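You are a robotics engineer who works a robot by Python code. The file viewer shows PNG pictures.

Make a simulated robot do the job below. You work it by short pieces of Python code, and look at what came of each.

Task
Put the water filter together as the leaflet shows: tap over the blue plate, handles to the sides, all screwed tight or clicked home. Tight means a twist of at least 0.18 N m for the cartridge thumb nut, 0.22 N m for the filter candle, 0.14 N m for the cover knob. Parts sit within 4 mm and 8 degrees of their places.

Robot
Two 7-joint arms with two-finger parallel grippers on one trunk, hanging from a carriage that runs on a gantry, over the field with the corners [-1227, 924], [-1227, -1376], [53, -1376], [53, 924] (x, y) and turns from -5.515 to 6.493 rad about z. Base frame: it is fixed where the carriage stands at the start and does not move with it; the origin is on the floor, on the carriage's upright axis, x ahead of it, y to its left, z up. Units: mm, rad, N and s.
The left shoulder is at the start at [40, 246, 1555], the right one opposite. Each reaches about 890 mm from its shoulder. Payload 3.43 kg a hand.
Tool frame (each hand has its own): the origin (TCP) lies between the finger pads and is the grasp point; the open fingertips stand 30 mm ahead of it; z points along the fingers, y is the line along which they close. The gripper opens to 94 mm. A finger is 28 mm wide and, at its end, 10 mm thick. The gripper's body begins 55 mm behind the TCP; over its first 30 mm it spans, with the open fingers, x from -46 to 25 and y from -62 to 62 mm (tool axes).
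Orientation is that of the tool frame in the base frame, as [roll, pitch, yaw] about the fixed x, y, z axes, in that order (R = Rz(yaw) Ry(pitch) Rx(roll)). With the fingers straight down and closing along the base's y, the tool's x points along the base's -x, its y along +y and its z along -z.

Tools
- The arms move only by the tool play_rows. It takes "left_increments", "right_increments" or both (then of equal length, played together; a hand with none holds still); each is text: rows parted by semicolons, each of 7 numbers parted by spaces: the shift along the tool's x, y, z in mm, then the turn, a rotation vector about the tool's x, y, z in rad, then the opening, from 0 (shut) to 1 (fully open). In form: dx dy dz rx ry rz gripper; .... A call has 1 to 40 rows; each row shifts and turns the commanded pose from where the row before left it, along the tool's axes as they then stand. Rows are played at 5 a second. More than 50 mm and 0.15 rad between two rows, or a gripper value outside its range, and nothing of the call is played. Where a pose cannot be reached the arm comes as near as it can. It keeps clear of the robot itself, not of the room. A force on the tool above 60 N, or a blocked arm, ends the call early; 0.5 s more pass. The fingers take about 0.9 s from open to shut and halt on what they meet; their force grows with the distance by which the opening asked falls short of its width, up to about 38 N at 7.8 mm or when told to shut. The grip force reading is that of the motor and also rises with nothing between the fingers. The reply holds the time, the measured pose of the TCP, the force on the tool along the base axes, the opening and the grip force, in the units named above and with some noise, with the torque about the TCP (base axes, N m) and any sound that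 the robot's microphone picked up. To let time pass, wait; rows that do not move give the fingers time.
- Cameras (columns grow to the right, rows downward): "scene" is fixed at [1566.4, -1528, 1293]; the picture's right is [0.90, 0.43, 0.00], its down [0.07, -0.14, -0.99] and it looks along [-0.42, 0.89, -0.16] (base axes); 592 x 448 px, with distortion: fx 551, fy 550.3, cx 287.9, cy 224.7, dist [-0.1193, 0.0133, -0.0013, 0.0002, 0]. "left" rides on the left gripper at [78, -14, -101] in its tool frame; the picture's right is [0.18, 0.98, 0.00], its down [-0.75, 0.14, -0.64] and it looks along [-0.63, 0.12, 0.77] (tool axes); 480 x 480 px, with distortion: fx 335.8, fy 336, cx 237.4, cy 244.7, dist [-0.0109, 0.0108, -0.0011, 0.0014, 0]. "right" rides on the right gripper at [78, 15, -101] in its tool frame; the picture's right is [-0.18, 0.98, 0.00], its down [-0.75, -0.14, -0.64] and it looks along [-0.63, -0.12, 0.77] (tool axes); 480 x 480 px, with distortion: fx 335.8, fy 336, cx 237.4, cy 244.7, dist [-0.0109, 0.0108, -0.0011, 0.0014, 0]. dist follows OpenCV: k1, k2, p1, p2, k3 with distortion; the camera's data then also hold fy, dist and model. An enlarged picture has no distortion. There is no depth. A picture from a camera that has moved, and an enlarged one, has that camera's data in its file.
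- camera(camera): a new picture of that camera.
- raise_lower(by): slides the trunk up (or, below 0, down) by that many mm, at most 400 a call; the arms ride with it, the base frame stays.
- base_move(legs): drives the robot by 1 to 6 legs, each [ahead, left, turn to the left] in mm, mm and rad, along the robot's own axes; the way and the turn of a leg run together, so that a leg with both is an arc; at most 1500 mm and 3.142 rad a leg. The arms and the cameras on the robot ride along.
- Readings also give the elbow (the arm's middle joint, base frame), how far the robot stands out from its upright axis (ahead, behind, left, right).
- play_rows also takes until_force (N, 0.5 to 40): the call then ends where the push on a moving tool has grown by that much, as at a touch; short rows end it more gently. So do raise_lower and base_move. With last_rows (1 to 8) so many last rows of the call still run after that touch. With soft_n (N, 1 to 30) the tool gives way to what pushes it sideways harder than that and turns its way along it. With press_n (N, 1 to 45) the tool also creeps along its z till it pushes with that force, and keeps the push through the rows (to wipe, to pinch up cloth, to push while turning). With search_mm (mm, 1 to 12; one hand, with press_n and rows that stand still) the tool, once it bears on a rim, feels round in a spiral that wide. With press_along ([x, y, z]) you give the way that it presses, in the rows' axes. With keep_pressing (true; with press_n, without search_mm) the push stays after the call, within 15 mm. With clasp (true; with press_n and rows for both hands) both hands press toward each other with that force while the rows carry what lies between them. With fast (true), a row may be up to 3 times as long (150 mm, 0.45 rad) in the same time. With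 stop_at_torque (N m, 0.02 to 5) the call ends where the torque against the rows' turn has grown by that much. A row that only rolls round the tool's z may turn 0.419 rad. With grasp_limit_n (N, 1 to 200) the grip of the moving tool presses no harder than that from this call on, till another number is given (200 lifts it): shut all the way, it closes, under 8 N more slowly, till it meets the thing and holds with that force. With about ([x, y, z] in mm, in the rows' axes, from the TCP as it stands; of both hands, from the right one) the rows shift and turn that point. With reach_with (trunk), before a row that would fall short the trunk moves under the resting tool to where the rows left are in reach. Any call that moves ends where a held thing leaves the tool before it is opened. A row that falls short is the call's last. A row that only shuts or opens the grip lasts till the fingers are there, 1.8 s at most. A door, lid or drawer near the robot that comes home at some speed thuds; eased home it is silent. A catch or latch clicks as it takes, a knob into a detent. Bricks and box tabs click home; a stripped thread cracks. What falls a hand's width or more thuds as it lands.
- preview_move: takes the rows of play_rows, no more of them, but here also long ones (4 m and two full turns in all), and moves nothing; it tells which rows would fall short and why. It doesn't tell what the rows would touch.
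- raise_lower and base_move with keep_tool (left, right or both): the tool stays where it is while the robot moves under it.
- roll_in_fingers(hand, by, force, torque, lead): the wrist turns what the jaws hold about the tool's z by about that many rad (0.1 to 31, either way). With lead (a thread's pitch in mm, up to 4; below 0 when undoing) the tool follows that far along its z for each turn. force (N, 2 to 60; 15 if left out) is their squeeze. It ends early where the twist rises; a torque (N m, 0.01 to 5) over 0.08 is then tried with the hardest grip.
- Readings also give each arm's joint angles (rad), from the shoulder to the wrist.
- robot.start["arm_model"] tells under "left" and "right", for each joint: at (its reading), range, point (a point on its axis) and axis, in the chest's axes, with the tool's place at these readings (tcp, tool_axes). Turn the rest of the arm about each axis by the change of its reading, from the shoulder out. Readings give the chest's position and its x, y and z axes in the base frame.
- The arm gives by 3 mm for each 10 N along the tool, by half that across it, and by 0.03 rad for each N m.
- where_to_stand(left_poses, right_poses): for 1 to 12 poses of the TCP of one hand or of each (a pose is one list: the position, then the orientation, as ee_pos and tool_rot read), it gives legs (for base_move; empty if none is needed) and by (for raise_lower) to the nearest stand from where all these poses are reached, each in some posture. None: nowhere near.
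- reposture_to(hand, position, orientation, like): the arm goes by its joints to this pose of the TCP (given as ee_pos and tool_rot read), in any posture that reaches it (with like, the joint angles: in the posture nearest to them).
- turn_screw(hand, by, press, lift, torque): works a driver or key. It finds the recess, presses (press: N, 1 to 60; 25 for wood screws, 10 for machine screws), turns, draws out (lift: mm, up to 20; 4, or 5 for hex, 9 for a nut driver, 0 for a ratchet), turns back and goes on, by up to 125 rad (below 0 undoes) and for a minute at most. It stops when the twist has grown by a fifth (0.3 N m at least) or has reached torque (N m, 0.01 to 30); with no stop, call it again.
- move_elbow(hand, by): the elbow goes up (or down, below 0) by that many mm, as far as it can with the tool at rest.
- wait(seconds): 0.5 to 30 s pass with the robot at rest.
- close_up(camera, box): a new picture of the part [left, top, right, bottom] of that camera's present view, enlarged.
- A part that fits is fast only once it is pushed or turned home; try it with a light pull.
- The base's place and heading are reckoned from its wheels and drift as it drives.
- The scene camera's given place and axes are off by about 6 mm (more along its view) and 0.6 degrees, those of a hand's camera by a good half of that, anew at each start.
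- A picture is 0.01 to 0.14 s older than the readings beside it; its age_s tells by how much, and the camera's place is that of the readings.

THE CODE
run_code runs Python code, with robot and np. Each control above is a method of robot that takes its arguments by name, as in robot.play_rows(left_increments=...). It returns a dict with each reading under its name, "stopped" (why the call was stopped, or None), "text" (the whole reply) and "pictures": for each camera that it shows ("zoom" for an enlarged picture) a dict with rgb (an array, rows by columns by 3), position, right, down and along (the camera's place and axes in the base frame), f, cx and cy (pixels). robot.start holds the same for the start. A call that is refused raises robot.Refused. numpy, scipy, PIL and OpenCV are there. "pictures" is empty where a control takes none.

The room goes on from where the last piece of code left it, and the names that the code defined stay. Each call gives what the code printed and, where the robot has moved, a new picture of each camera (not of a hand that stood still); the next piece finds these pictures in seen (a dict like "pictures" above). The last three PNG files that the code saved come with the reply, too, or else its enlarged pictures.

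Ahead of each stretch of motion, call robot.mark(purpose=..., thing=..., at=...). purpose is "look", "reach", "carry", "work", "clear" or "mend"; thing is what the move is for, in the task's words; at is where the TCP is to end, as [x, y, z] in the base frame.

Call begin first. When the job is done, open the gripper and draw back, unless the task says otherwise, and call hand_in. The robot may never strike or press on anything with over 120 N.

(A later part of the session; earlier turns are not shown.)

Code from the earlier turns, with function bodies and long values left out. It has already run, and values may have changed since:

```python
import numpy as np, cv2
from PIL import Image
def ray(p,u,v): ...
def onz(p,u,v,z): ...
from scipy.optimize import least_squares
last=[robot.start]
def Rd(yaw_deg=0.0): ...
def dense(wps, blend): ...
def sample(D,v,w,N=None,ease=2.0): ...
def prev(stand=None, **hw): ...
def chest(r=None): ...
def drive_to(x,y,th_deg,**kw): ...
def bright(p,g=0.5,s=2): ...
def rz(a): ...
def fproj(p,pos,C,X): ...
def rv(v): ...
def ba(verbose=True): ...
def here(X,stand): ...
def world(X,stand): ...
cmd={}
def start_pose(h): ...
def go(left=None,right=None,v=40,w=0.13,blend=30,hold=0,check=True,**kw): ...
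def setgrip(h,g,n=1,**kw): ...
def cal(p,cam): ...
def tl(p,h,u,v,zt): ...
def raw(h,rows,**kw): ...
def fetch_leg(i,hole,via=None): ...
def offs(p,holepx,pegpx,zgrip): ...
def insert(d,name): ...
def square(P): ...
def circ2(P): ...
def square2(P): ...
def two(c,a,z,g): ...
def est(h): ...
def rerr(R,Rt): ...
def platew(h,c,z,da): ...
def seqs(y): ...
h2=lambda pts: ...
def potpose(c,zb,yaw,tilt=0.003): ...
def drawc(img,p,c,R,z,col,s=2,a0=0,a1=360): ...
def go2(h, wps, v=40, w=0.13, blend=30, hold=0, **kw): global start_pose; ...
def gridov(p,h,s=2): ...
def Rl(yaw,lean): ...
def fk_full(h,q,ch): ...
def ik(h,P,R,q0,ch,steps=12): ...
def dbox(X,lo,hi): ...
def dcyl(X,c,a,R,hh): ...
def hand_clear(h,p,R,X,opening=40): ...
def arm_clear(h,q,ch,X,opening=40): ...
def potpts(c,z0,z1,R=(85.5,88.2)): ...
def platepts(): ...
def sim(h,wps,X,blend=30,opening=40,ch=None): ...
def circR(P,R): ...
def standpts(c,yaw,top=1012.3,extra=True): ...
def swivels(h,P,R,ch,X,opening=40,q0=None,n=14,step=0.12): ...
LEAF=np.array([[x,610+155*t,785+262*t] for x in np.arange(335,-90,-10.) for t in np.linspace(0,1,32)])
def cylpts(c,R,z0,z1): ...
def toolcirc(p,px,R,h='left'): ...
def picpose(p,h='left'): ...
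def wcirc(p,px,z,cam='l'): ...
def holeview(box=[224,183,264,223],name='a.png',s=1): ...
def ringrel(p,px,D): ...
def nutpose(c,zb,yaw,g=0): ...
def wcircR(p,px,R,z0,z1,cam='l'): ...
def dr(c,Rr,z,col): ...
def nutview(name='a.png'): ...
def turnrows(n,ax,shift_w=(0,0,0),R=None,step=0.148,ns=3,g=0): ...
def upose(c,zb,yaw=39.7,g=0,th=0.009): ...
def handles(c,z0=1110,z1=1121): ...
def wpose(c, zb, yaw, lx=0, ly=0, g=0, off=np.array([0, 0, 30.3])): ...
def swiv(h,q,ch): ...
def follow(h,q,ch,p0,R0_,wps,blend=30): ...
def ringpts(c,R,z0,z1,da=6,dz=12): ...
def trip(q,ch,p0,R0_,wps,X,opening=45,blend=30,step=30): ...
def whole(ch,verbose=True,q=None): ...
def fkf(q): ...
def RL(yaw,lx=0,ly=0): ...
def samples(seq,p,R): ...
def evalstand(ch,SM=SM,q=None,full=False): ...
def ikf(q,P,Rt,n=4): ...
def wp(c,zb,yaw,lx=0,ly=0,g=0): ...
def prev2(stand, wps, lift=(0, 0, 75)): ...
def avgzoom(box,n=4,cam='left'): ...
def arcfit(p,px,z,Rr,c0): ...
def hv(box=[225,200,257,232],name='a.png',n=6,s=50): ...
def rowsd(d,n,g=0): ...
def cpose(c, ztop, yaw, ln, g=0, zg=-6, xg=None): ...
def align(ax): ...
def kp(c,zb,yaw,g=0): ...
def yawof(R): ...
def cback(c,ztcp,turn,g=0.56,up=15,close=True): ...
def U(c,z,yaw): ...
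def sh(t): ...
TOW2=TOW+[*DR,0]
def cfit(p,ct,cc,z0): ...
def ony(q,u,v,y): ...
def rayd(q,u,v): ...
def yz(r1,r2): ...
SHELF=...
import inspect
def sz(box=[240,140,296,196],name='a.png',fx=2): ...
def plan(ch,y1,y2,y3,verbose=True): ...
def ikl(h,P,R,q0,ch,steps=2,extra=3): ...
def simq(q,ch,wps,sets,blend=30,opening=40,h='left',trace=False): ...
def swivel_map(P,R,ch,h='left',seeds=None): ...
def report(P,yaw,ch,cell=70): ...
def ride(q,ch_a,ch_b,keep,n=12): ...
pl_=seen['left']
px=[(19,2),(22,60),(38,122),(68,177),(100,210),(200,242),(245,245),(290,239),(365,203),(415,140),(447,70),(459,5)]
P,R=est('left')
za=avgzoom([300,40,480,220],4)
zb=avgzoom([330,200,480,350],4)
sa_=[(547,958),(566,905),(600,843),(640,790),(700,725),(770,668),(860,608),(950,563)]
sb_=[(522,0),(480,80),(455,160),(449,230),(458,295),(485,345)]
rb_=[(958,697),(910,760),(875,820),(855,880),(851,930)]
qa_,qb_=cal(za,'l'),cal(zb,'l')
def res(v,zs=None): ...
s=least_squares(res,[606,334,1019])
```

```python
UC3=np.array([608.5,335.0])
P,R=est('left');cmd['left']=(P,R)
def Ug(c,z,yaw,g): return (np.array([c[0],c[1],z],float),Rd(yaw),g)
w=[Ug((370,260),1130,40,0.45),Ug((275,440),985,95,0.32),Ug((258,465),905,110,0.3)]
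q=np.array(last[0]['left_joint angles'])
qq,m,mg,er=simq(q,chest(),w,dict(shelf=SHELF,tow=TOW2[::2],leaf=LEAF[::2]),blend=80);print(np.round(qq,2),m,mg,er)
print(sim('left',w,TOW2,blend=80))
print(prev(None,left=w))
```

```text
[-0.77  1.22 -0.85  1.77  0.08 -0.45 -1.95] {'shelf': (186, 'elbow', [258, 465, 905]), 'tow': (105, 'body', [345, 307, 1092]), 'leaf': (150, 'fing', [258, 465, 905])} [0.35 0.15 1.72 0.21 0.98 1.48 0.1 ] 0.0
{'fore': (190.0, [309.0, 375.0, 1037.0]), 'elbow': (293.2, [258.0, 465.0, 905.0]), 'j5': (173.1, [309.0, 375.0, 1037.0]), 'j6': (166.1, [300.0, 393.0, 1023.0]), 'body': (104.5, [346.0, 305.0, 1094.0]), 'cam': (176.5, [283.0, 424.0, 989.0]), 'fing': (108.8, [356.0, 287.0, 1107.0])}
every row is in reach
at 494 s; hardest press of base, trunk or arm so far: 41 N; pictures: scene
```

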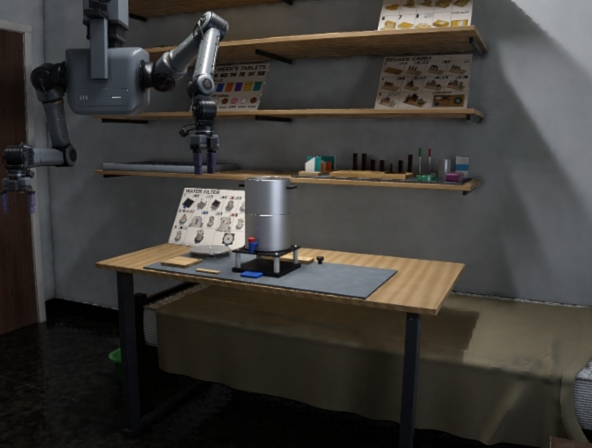

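```python
robot.mark(purpose='reach',thing='cover lid',at=[258,465,846])
r=go2('left',w,v=35,w=0.13,blend=80)
P,R=est('left');print(P,yawof(R))
z=avgzoom([180,70,300,190],4);Image.fromarray(np.array(bright(z,0.8,2))).save('a.png')
zs=sz([190,205,234,262],'b.png',2)
```

```text
rows 19
t 497.7 stopped: None
left pos [256.4, 464.8, 903.9] rot [3.141, -0.002, -1.223] F [0.3, 0.6, 0.5] T [0.02, -0.02, -0.03] open 29.1 grip 0.0
   q [-0.766, 1.203, -0.841, 1.759, 0.082, -0.449, -1.969] elbow [365.3, 537.8, 1433.6]
  | left joints allow a turn about the tool's z of: [1.047, -6.283]
  | hardest press of base, trunk or arm so far: 41 N
[255.59 465.83 903.62] 109.99802938115545
at 498 s; hardest press of base, trunk or arm so far: 41 N; pictures: scene, left, a.png, b.png
```

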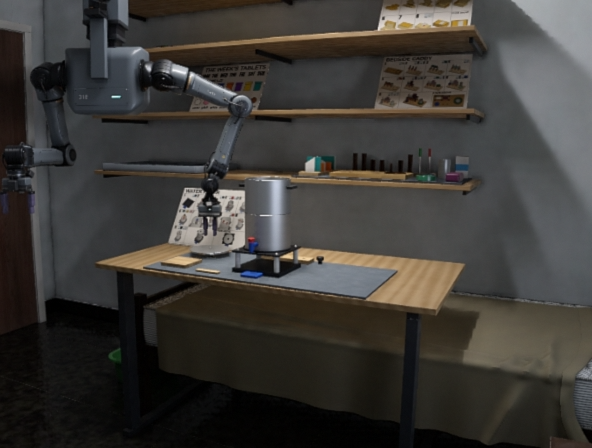

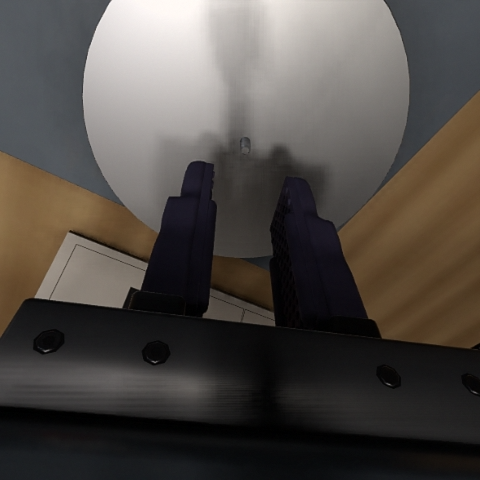

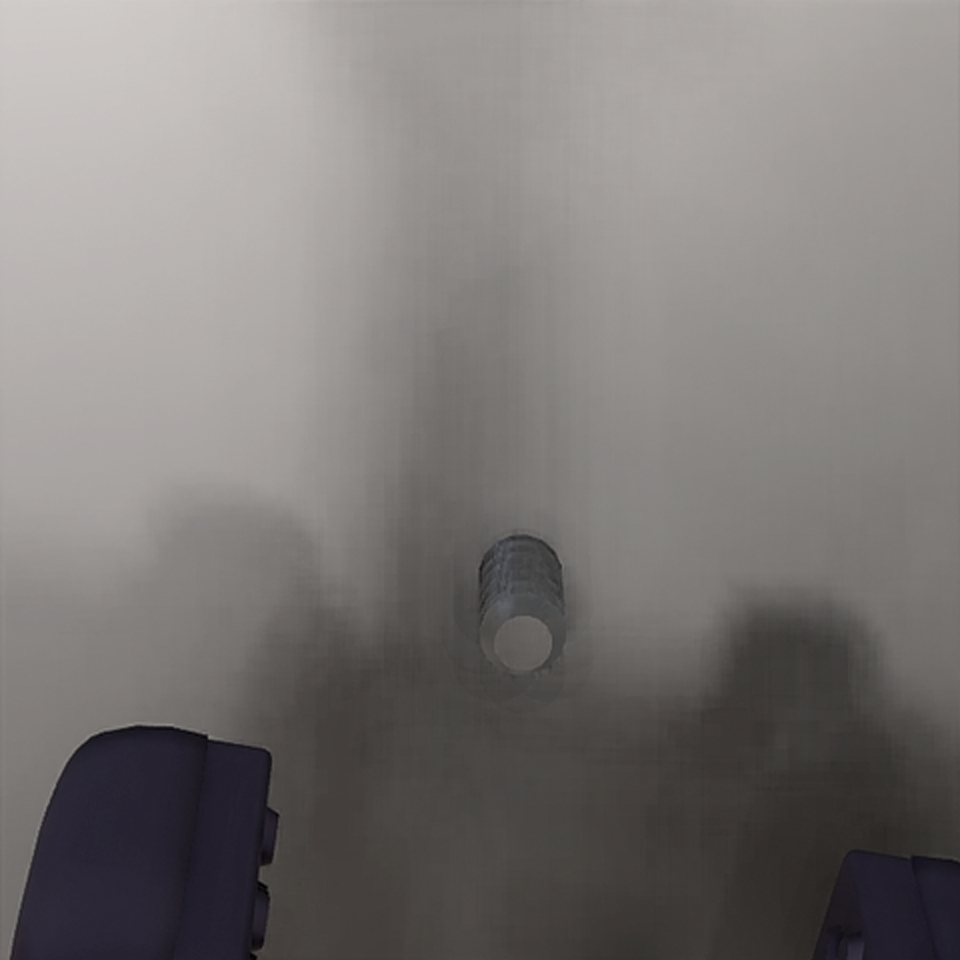

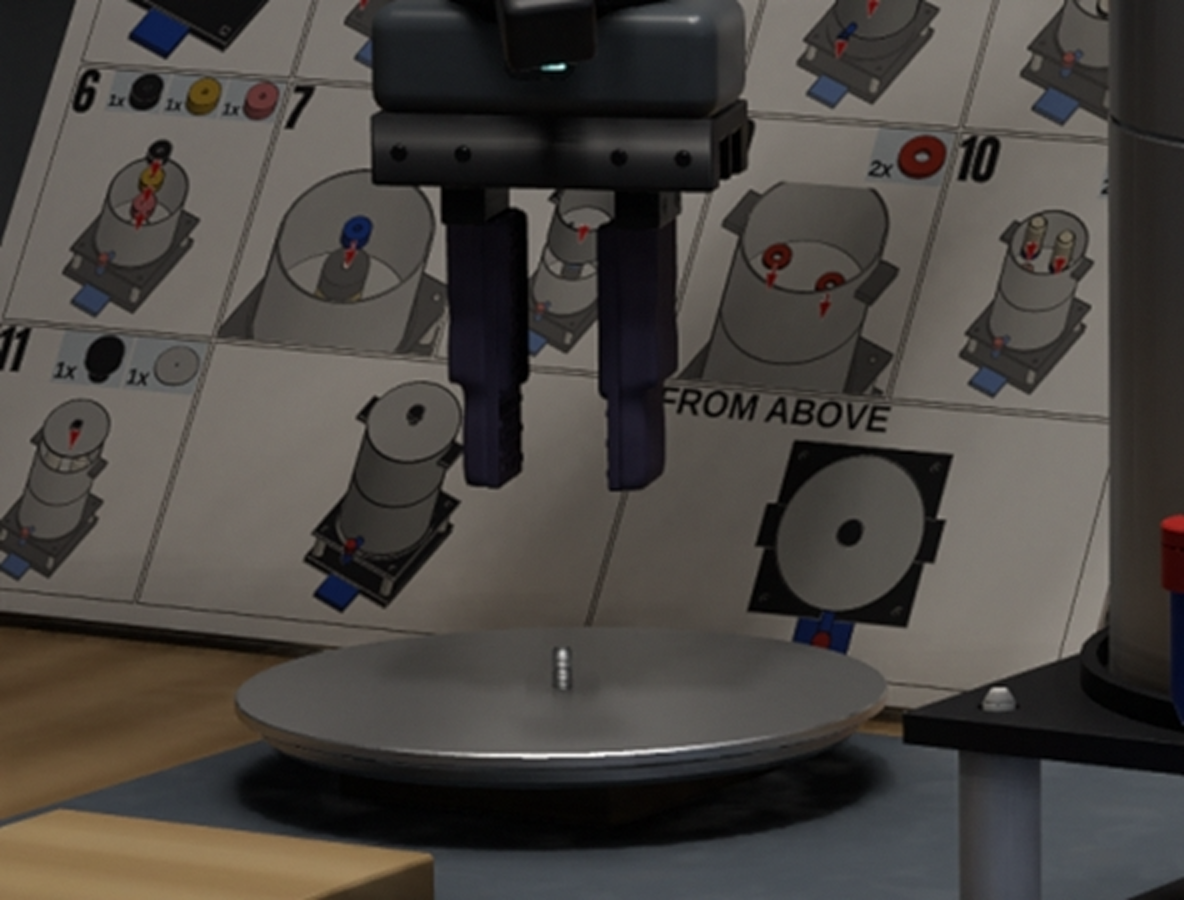

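```python
zf=avgzoom([60,0,430,280],3);print(zf['rgb'].shape)
Image.fromarray(np.array(bright(zf,0.8,2))).save('a.png')
g=zf['rgb'].astype(float).mean(2)
qf=cal(zf,'l');qz=cal(z,'l')
for zz_ in (812,814,816): print(zz_,onz(qz,520/2,573/2,zz_),onz(qz,523/2,644/2,zz_+12), np.linalg.norm(onz(qz,478/2,573/2,zz_)-onz(qz,563/2,573/2,zz_)))
print(picpose(z)[0])
# scene: heights of stud base and fingertips
for (u,v,xy) in [(563,690,(256,466)),(563,647,(256,466)),(567,482,(256,466))]:
    o,d=ray(zs,u/2,v/2);t=((np.array(xy)-o[:2])@d[:2])/(d[:2]@d[:2]);print(o+t*d)
o,d=ray(zs,236/2,700/2);o2,d2=ray(zs,887/2,690/2);print(np.linalg.norm(t*d-t*d2))
```

```text
(480, 480, 3)
812 [253.58 466.1  812.  ] [253.52 466.15 824.  ] 6.20263420604689
814 [254.05 465.4  814.  ] [254.01 465.4  826.  ] 6.136896307887529
816 [254.51 464.7  816.  ] [254.51 464.65 828.  ] 6.071158409728216
[254.79 466.86 903.35]
[244.86 458.59 807.51]
[245.08 458.74 819.68]
[246.85 459.92 866.17]
178.17420701019444
at 498 s; hardest press of base, trunk or arm so far: 41 N; pictures: a.png
```

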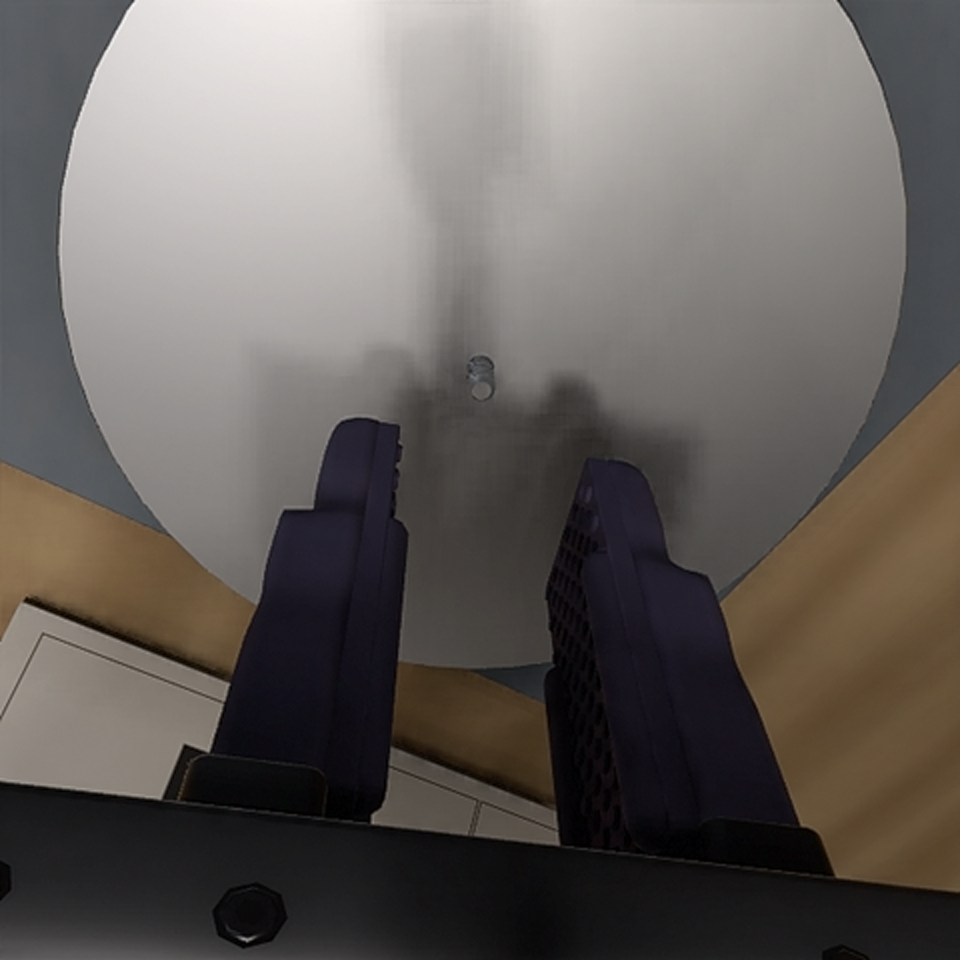

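```python
print(wcirc(zf,[(u/2,v/2) for u,v in [(110,0),(72,120),(58,240),(72,350),(115,462),(165,533),(250,601),(400,661),(470,668),(550,662),(722,596),(820,497),(880,375),(906,240),(893,120),(840,0)]],814.5))
P,R=est('left');cmd['left']=(P,R)
tgt=P+np.array([-0.6,-1.7,0]);tgt[2]=846.3
r=go2('left',[(np.r_[tgt[:2],880],Rd(110),0.28),(tgt,Rd(110),0.22)],v=8,blend=15,hold=1,until_force=4)
P,R=est('left');print(P,yawof(R))
z=avgzoom([205,150,285,230],4);Image.fromarray(np.array(bright(z,0.7,2))).save('a.png');print(picpose(z)[0])
zs=sz([201,238,219,256],'b.png',2)
```

```text
(array([254.63, 465.  ]), np.float64(90.37461724714075), np.float64(2.034282083621193))
rows 11
t 500.9 stopped: None
left pos [258.4, 463.8, 847.6] rot [3.14, 0.003, -1.223] F [0.8, 0.5, -0.8] T [0.03, -0.02, -0.03] open 21.0 grip 0.0
   q [-0.644, 1.037, -0.859, 1.536, 0.002, -0.384, -2.032] elbow [331.0, 536.1, 1383.5]
  | left joints allow a turn about the tool's z of: [1.222, -5.411]
  | hardest press of base, trunk or arm so far: 41 N
[257.74 463.5  847.  ] 109.92284264972996
[257.07 463.19 846.4 ]
at 501 s; hardest press of base, trunk or arm so far: 41 N; pictures: scene, left, a.png, b.png
```

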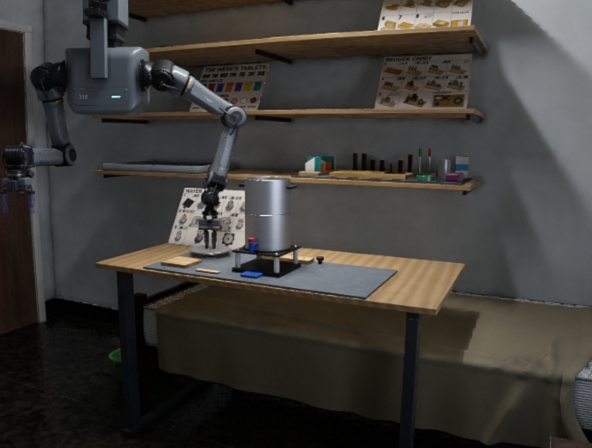

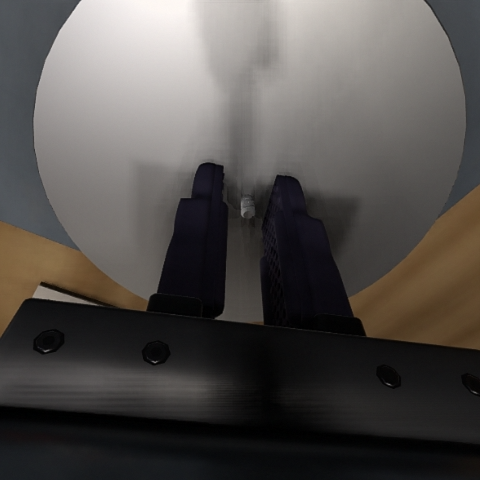

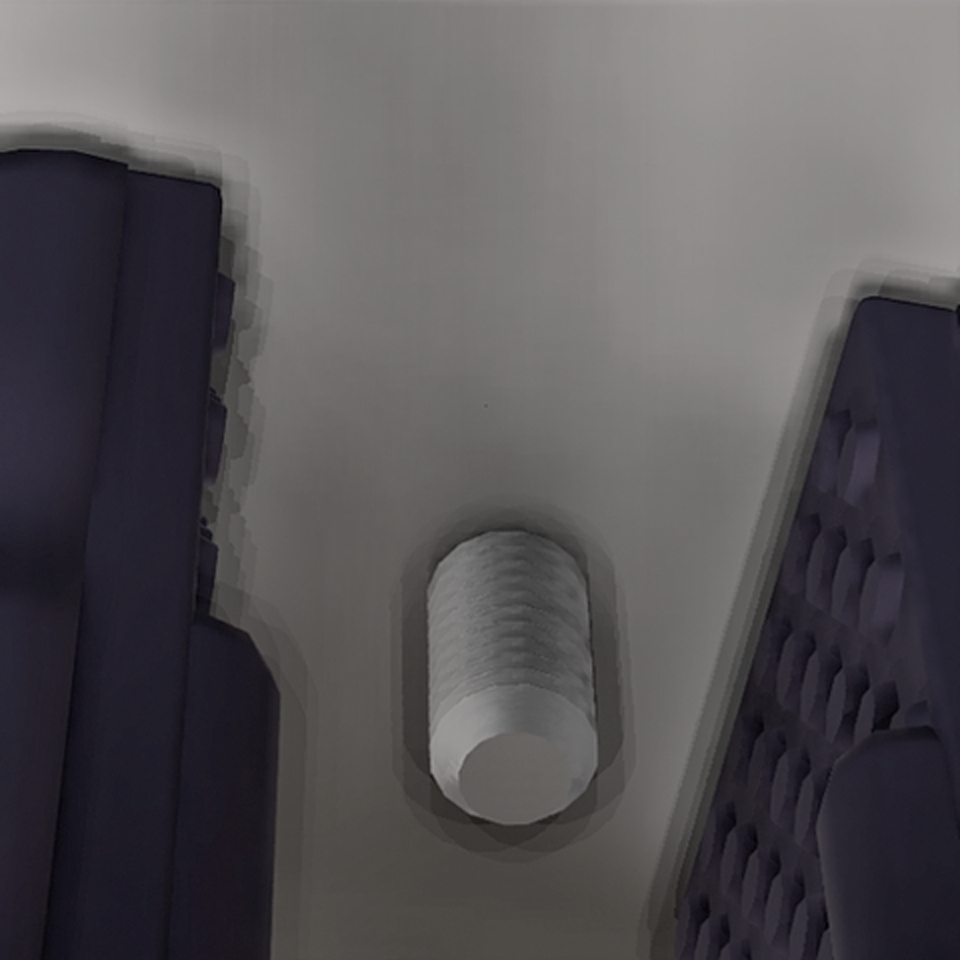

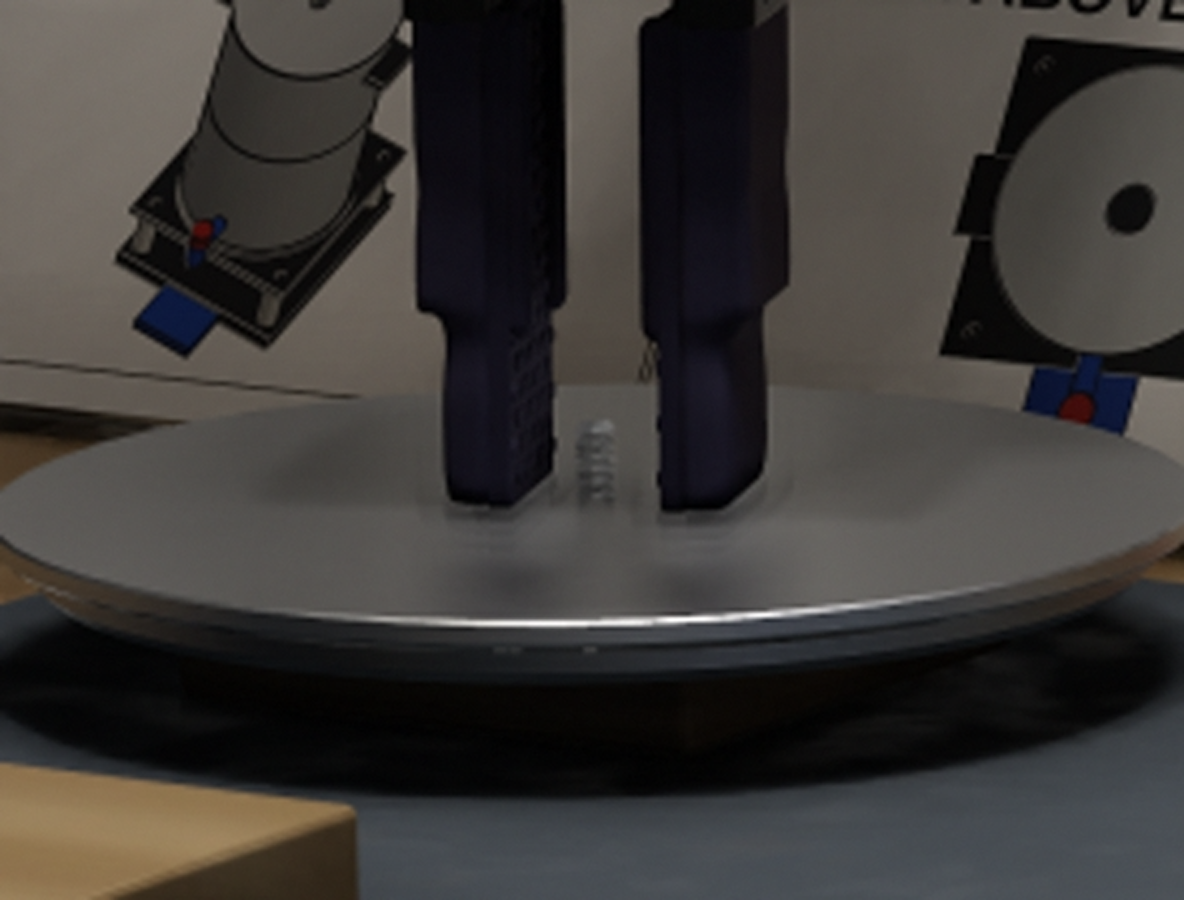

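```python
qz=cal(z,'l');Pp_,Rp_=picpose(z)
s_=onz(qz,508/2,602/2,Pp_[2]-31.8);dt=Rp_.T@(s_-Pp_);print(s_,dt)
r=raw('left','%.2f %.2f 0.7 0 0 0 0.18;0 0 0 0 0 0 0;0 0 0 0 0 0 0'%(np.clip(dt[0],-2,2),np.clip(dt[1],-2,2)),grasp_limit_n=200)
P,R=est('left');print(P,yawof(R))
zs=sz([201,238,219,256],'b.png',2)
```

```text
[254.31 464.51 814.6 ] [-2.08  2.05 31.81]
t 502.0 stopped: None
left pos [256.0, 462.0, 847.8] rot [3.14, 0.005, -1.223] F [0.2, -0.3, 0.3] T [-0.02, -0.02, -0.03] open 4.7 grip 38.4
   q [-0.646, 1.033, -0.862, 1.538, 0.005, -0.387, -2.035] elbow [334.2, 541.4, 1383.2]
  | left joints allow a turn about the tool's z of: [1.222, -5.236]
  | hardest press of base, trunk or arm so far: 41 N
[255.91 462.17 847.4 ] 109.8318534009287
at 502 s; hardest press of base, trunk or arm so far: 41 N; pictures: scene, left, b.png
```

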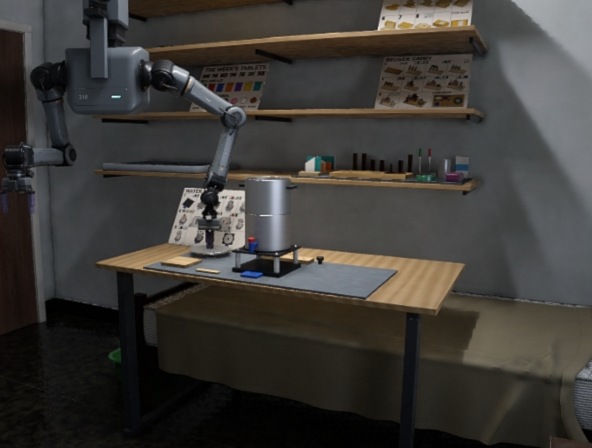

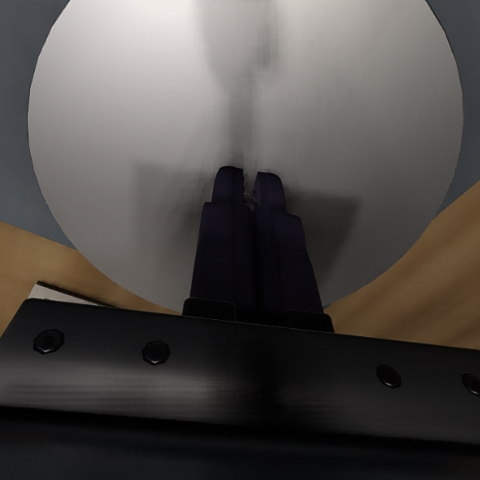

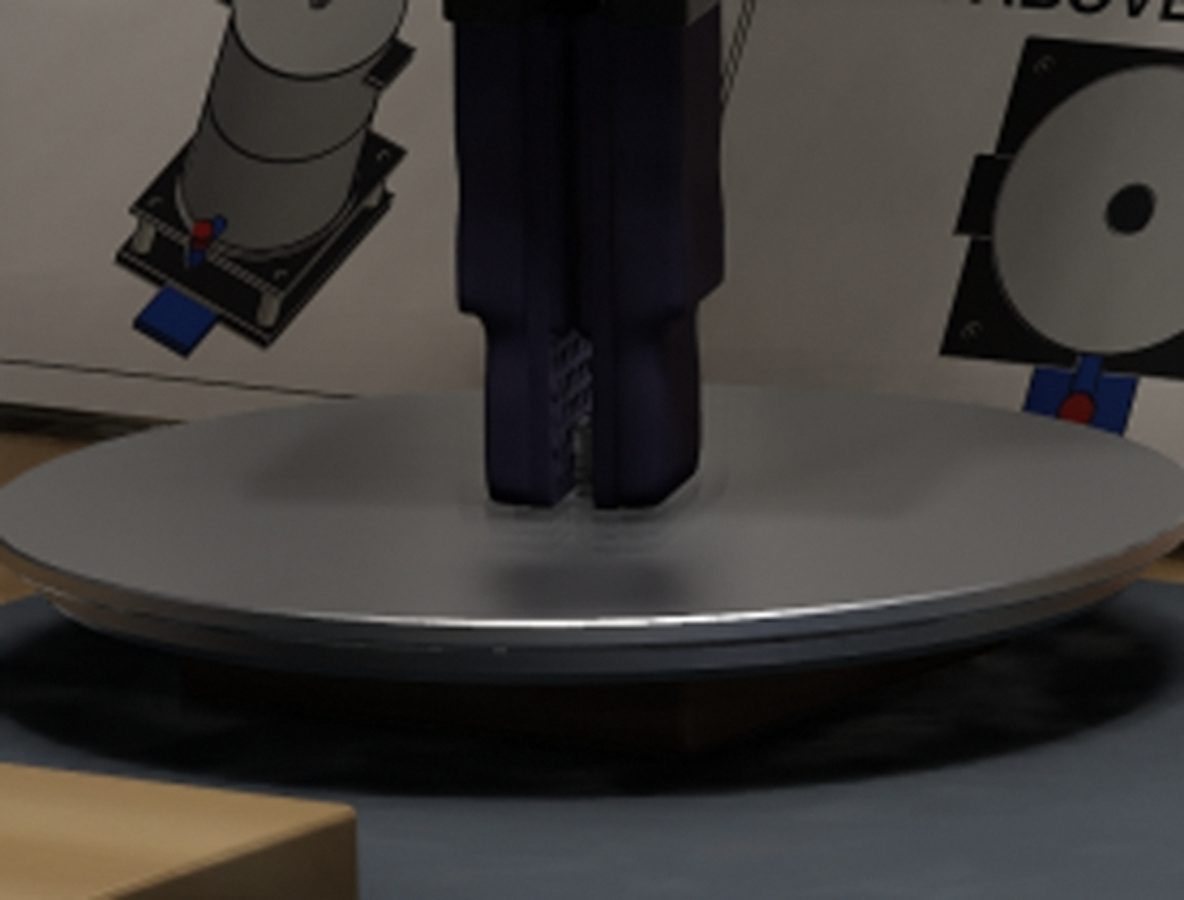

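```python
cmd['left']=est('left')
robot.mark(purpose='carry',thing='cover lid',at=[608,335,1180])
P0,R0c=cmd['left']
r=go2('left',[(P0+[0,0,20],R0c,0),(P0+[8,-6,55],R0c,0)],v=9,blend=10,hold=2)
print(r.get('left_mean force'))
P,R=est('left');print(P,yawof(R))
zs=sz([188,228,234,262],'b.png',2)
zf=avgzoom([10,0,480,330],3);Image.fromarray(np.array(bright(zf,0.8,2))).save('a.png')
```

```text
rows 11
t 504.3 stopped: None
left pos [261.5, 457.8, 900.8] rot [3.139, 0.003, -1.224] F [0.8, 0.8, -2.0] T [0.03, 0.01, 0.0] open 4.7 grip 37.8
   q [-0.733, 1.203, -0.845, 1.749, 0.038, -0.447, -1.951] elbow [366.7, 531.2, 1425.3]
  | left joints allow a turn about the tool's z of: [1.047, -6.283]
  | hardest press of base, trunk or arm so far: 41 N
[-0.34, -0.23, -1.73]
[261.82 457.8  900.99] 109.88986916034263
at 504 s; hardest press of base, trunk or arm so far: 41 N; pictures: scene, left, b.png, a.png
```

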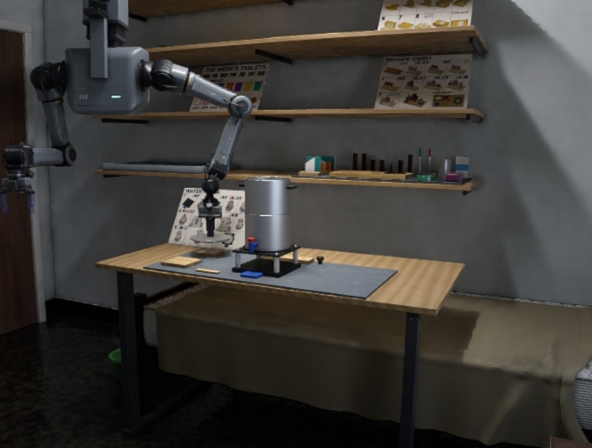

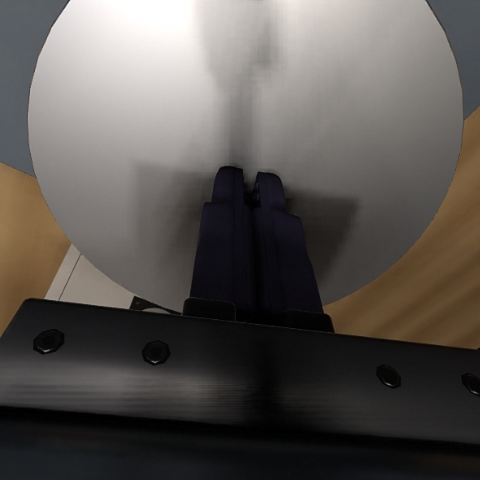

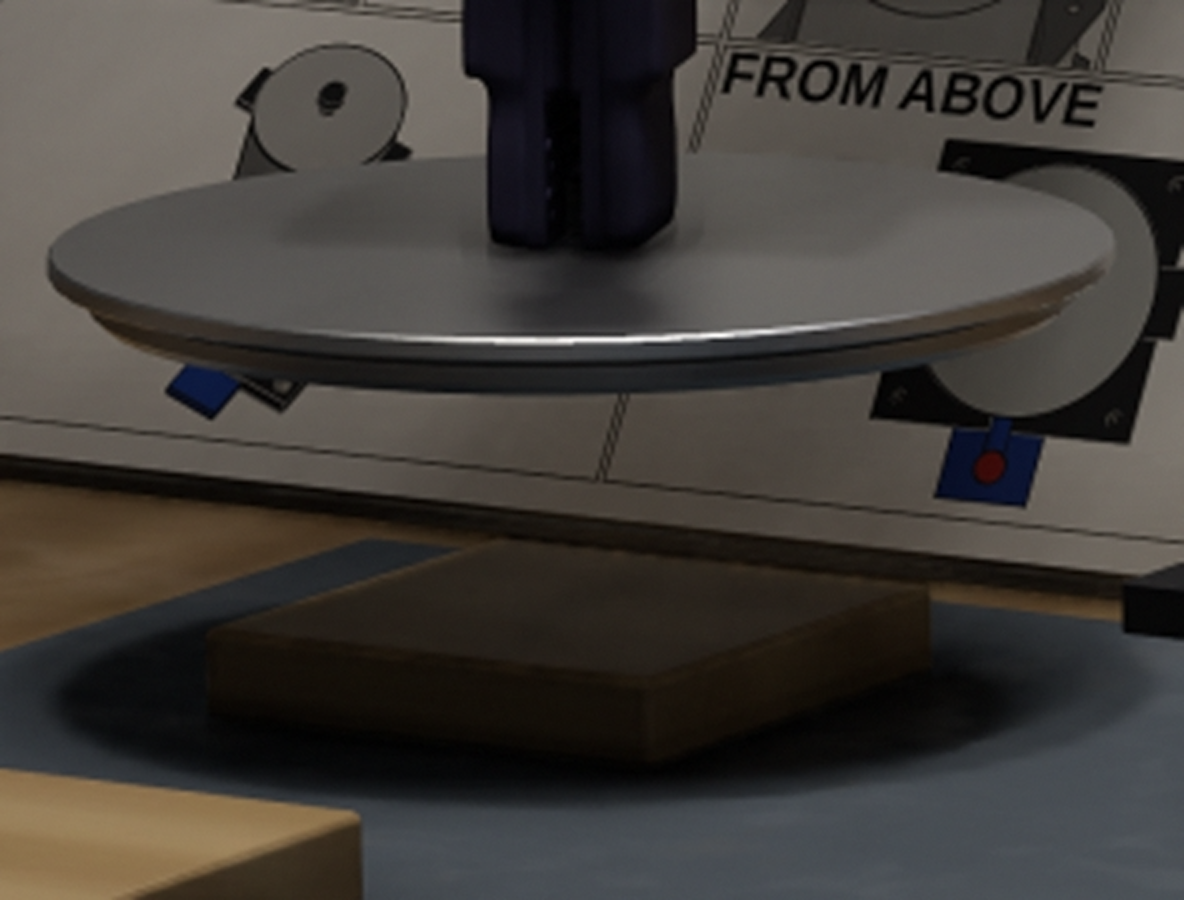

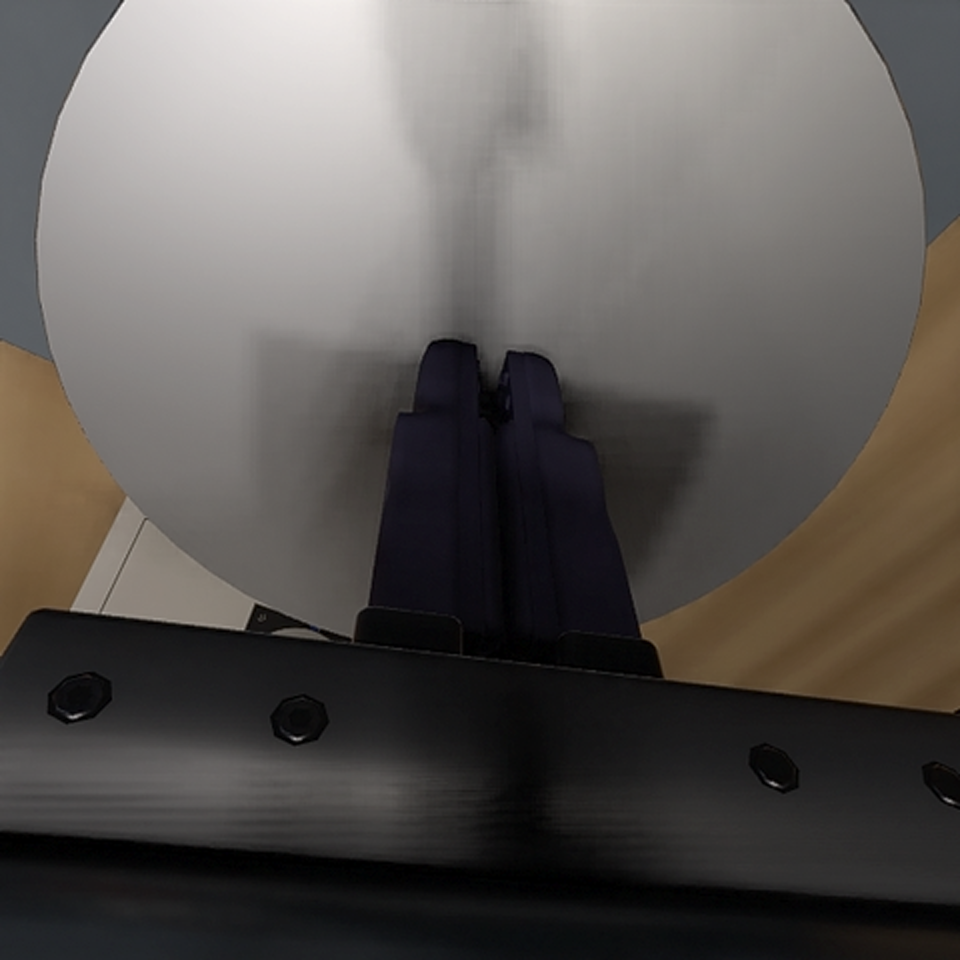

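```python
px=[(u/2,v/2) for u,v in [(95,0),(55,110),(37,240),(51,361),(85,440),(127,498),(200,568),(255,604),(640,627),(720,588),(800,525),(870,430),(913,330),(927,245),(915,140),(885,60),(849,0)]]
qf=cal(zf,'l');Pp_,Rp_=picpose(zf)
X=np.array([(ray(qf,u,v)) for u,v in px])
o=Rp_.T@(X[0,0]-Pp_);D=X[:,1]@Rp_
def res(v):
    c=v[:3];n=np.array([v[3],v[4],1.]);n/=np.linalg.norm(n);t=((c-o)@n)/(D@n);return np.linalg.norm(o+D*t[:,None]-c,axis=1)-90
s=least_squares(res,[0,0,32,0,0]);print(s.x,np.round(s.fun,1))
s2_=least_squares(lambda v:res(np.r_[v,0,0]),[0,0,32]);print(s2_.x,np.round(s2_.fun,1))
LT=s2_.x
yl=125
tgt=np.r_[UC3,0]-Rd(yl)@np.array([LT[0],LT[1],0])
wl=[Ug((325,432),1075,113,0),Ug((385,410),1208,118,0),Ug((540,355),1212,yl,0),Ug(tgt,1196,yl,0)]
q=np.array(last[0]['left_joint angles'])
qq,m,mg,er=simq(q,chest(),wl,dict(shelf=SHELF,tow=TOW2[::2],leaf=LEAF[::2]),blend=60);print(np.round(qq,2),m,mg,er)
P,R=est('left');Pq=sample(dense([(P,R,0)]+wl,60),10,0.1)
print(min((dcyl(TOW2,p+[0,0,-38],np.array([0,0,1.]),90,6).min(),np.round(p).tolist()) for p,_,_ in Pq if p[0]<560))
print(min((dcyl(LEAF,p+[0,0,-38],np.array([0,0,1.]),90,6).min(),np.round(p).tolist()) for p,_,_ in Pq))
print(prev(None,left=wl))
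```

```text
[ 1.84 -0.95 31.71 -0.04  0.  ] [ 1.2 -0.4 -0.9  0.1  0.3 -0.1 -0.   0.3 -0.3  0.   0.1 -0.3  0.3  0.5
  0.1 -0.3 -0.5]
[ 0.11 -0.73 30.88] [ 1.7 -0.2 -1.2 -0.4 -0.2 -0.4  0.1  0.8  0.4  0.2 -0.2 -0.9 -0.2  0.2
  0.1  0.   0.1]
[-0.82  2.39 -0.91  1.71  0.32  0.4  -0.81] {'shelf': (191, 'elbow', [266, 456, 908]), 'tow': (112, 'body', [608, 335, 1196]), 'leaf': (160, 'fing', [266, 456, 908])} [0.27 0.06 1.36 0.14 1.   1.54 1.07] 0.0
(np.float64(19.450090066720577), [552.0, 352.0, 1207.0])
(np.float64(91.71962302433427), [263.0, 457.0, 903.0])
every row is in reach
at 504 s; hardest press of base, trunk or arm so far: 41 N; pictures: scene
```

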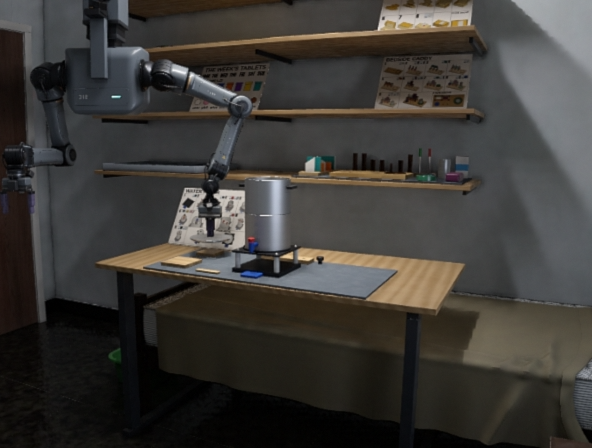

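```python
wl[-1]=Ug(tgt,1199,yl,0)
r=go2('left',wl,v=26,w=0.1,blend=60,hold=1)
P,R=est('left');print(P,yawof(R),R[:,2])
zs=sz([240,150,296,196],'b.png',2)
zf=avgzoom([10,0,480,330],3);Image.fromarray(np.array(bright(zf,0.8,2))).save('a.png')
```

```text
rows 25
t 509.5 stopped: None
left pos [604.8, 338.6, 1197.1] rot [-3.139, -0.004, -0.954] F [-0.3, 0.8, -0.9] T [0.0, 0.01, -0.01] open 4.7 grip 38.2
   q [-0.553, 2.264, -0.86, 1.733, -0.028, 0.405, -1.007] elbow [429.1, 336.1, 1705.8]
  | left joints allow a turn about the tool's z of: [2.443, -4.538]
  | hardest press of base, trunk or arm so far: 41 N
[ 604.66  338.82 1197.11] 125.23048341700901 [ 0.01 -0.   -1.  ]
at 510 s; hardest press of base, trunk or arm so far: 41 N; pictures: scene, left, b.png, a.png
```

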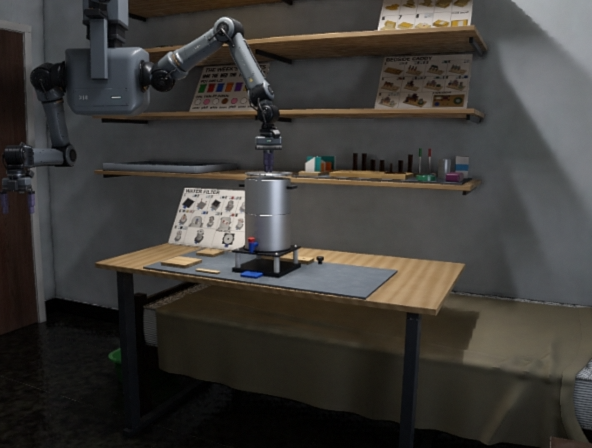

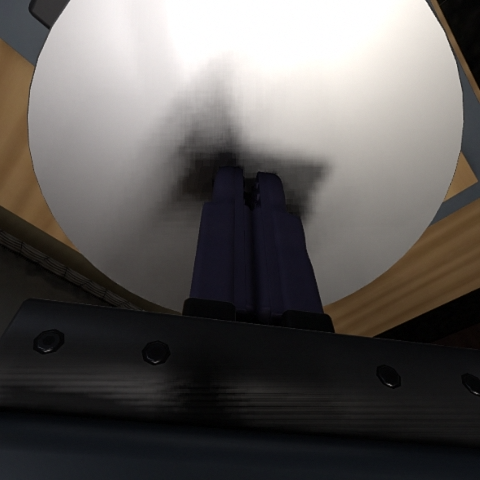

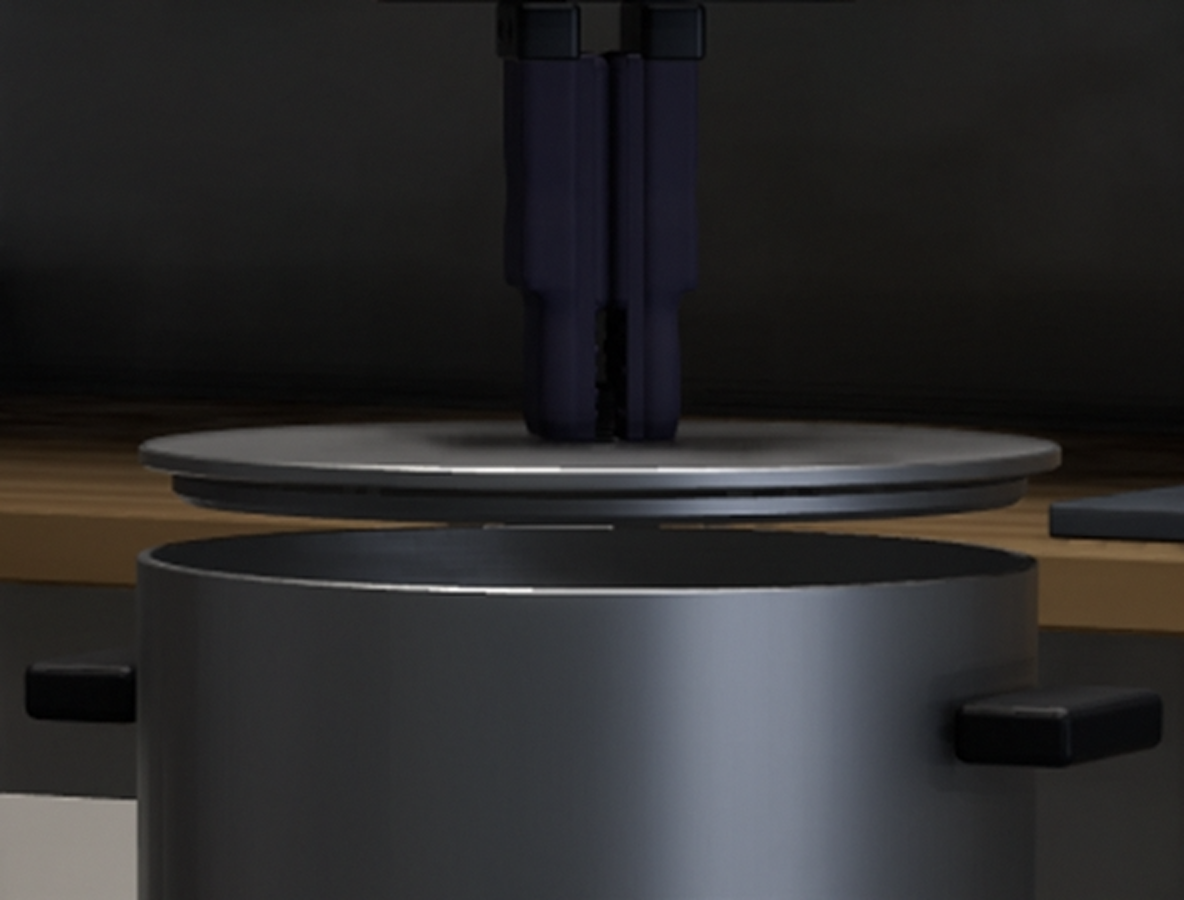

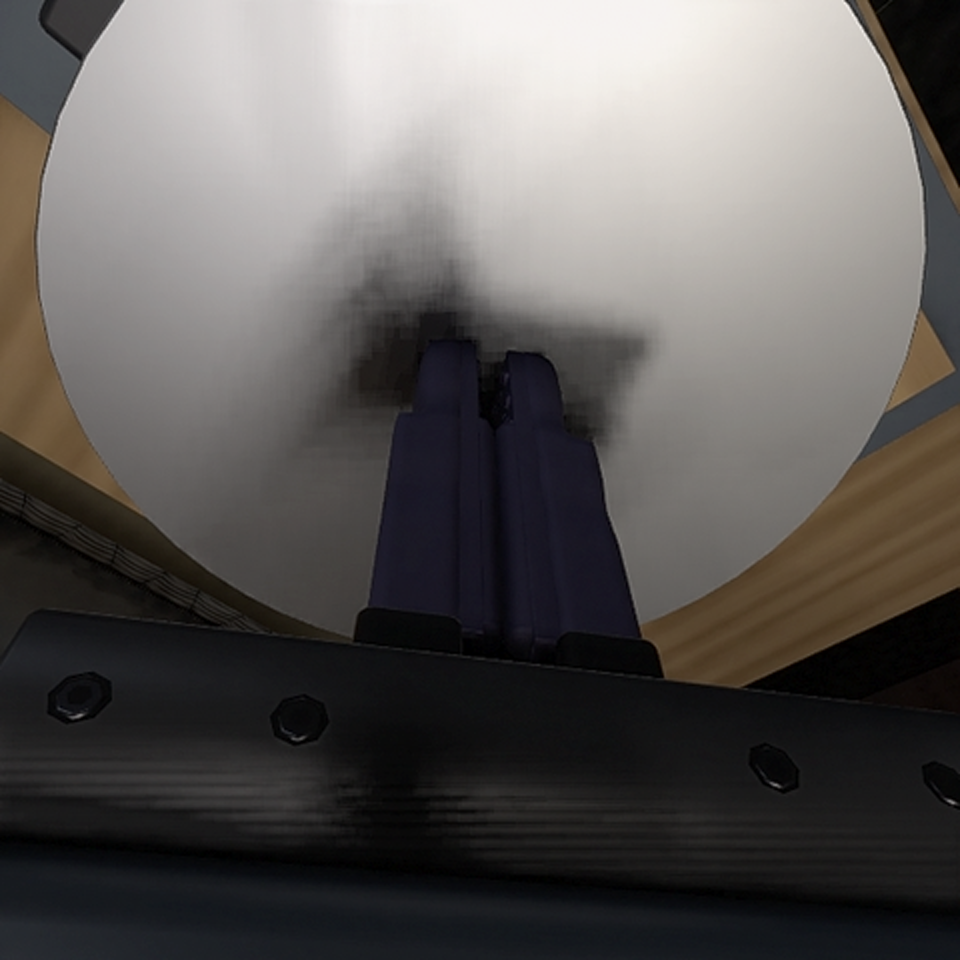

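```python
Image.fromarray(np.array(bright(pl_,0.7,2))).save('b.png')
zh=avgzoom([0,0,80,80],4);Image.fromarray(np.array(bright(zh,0.7,2))).save('a.png')
```

```text
at 510 s; hardest press of base, trunk or arm so far: 41 N; pictures: b.png, a.png
```

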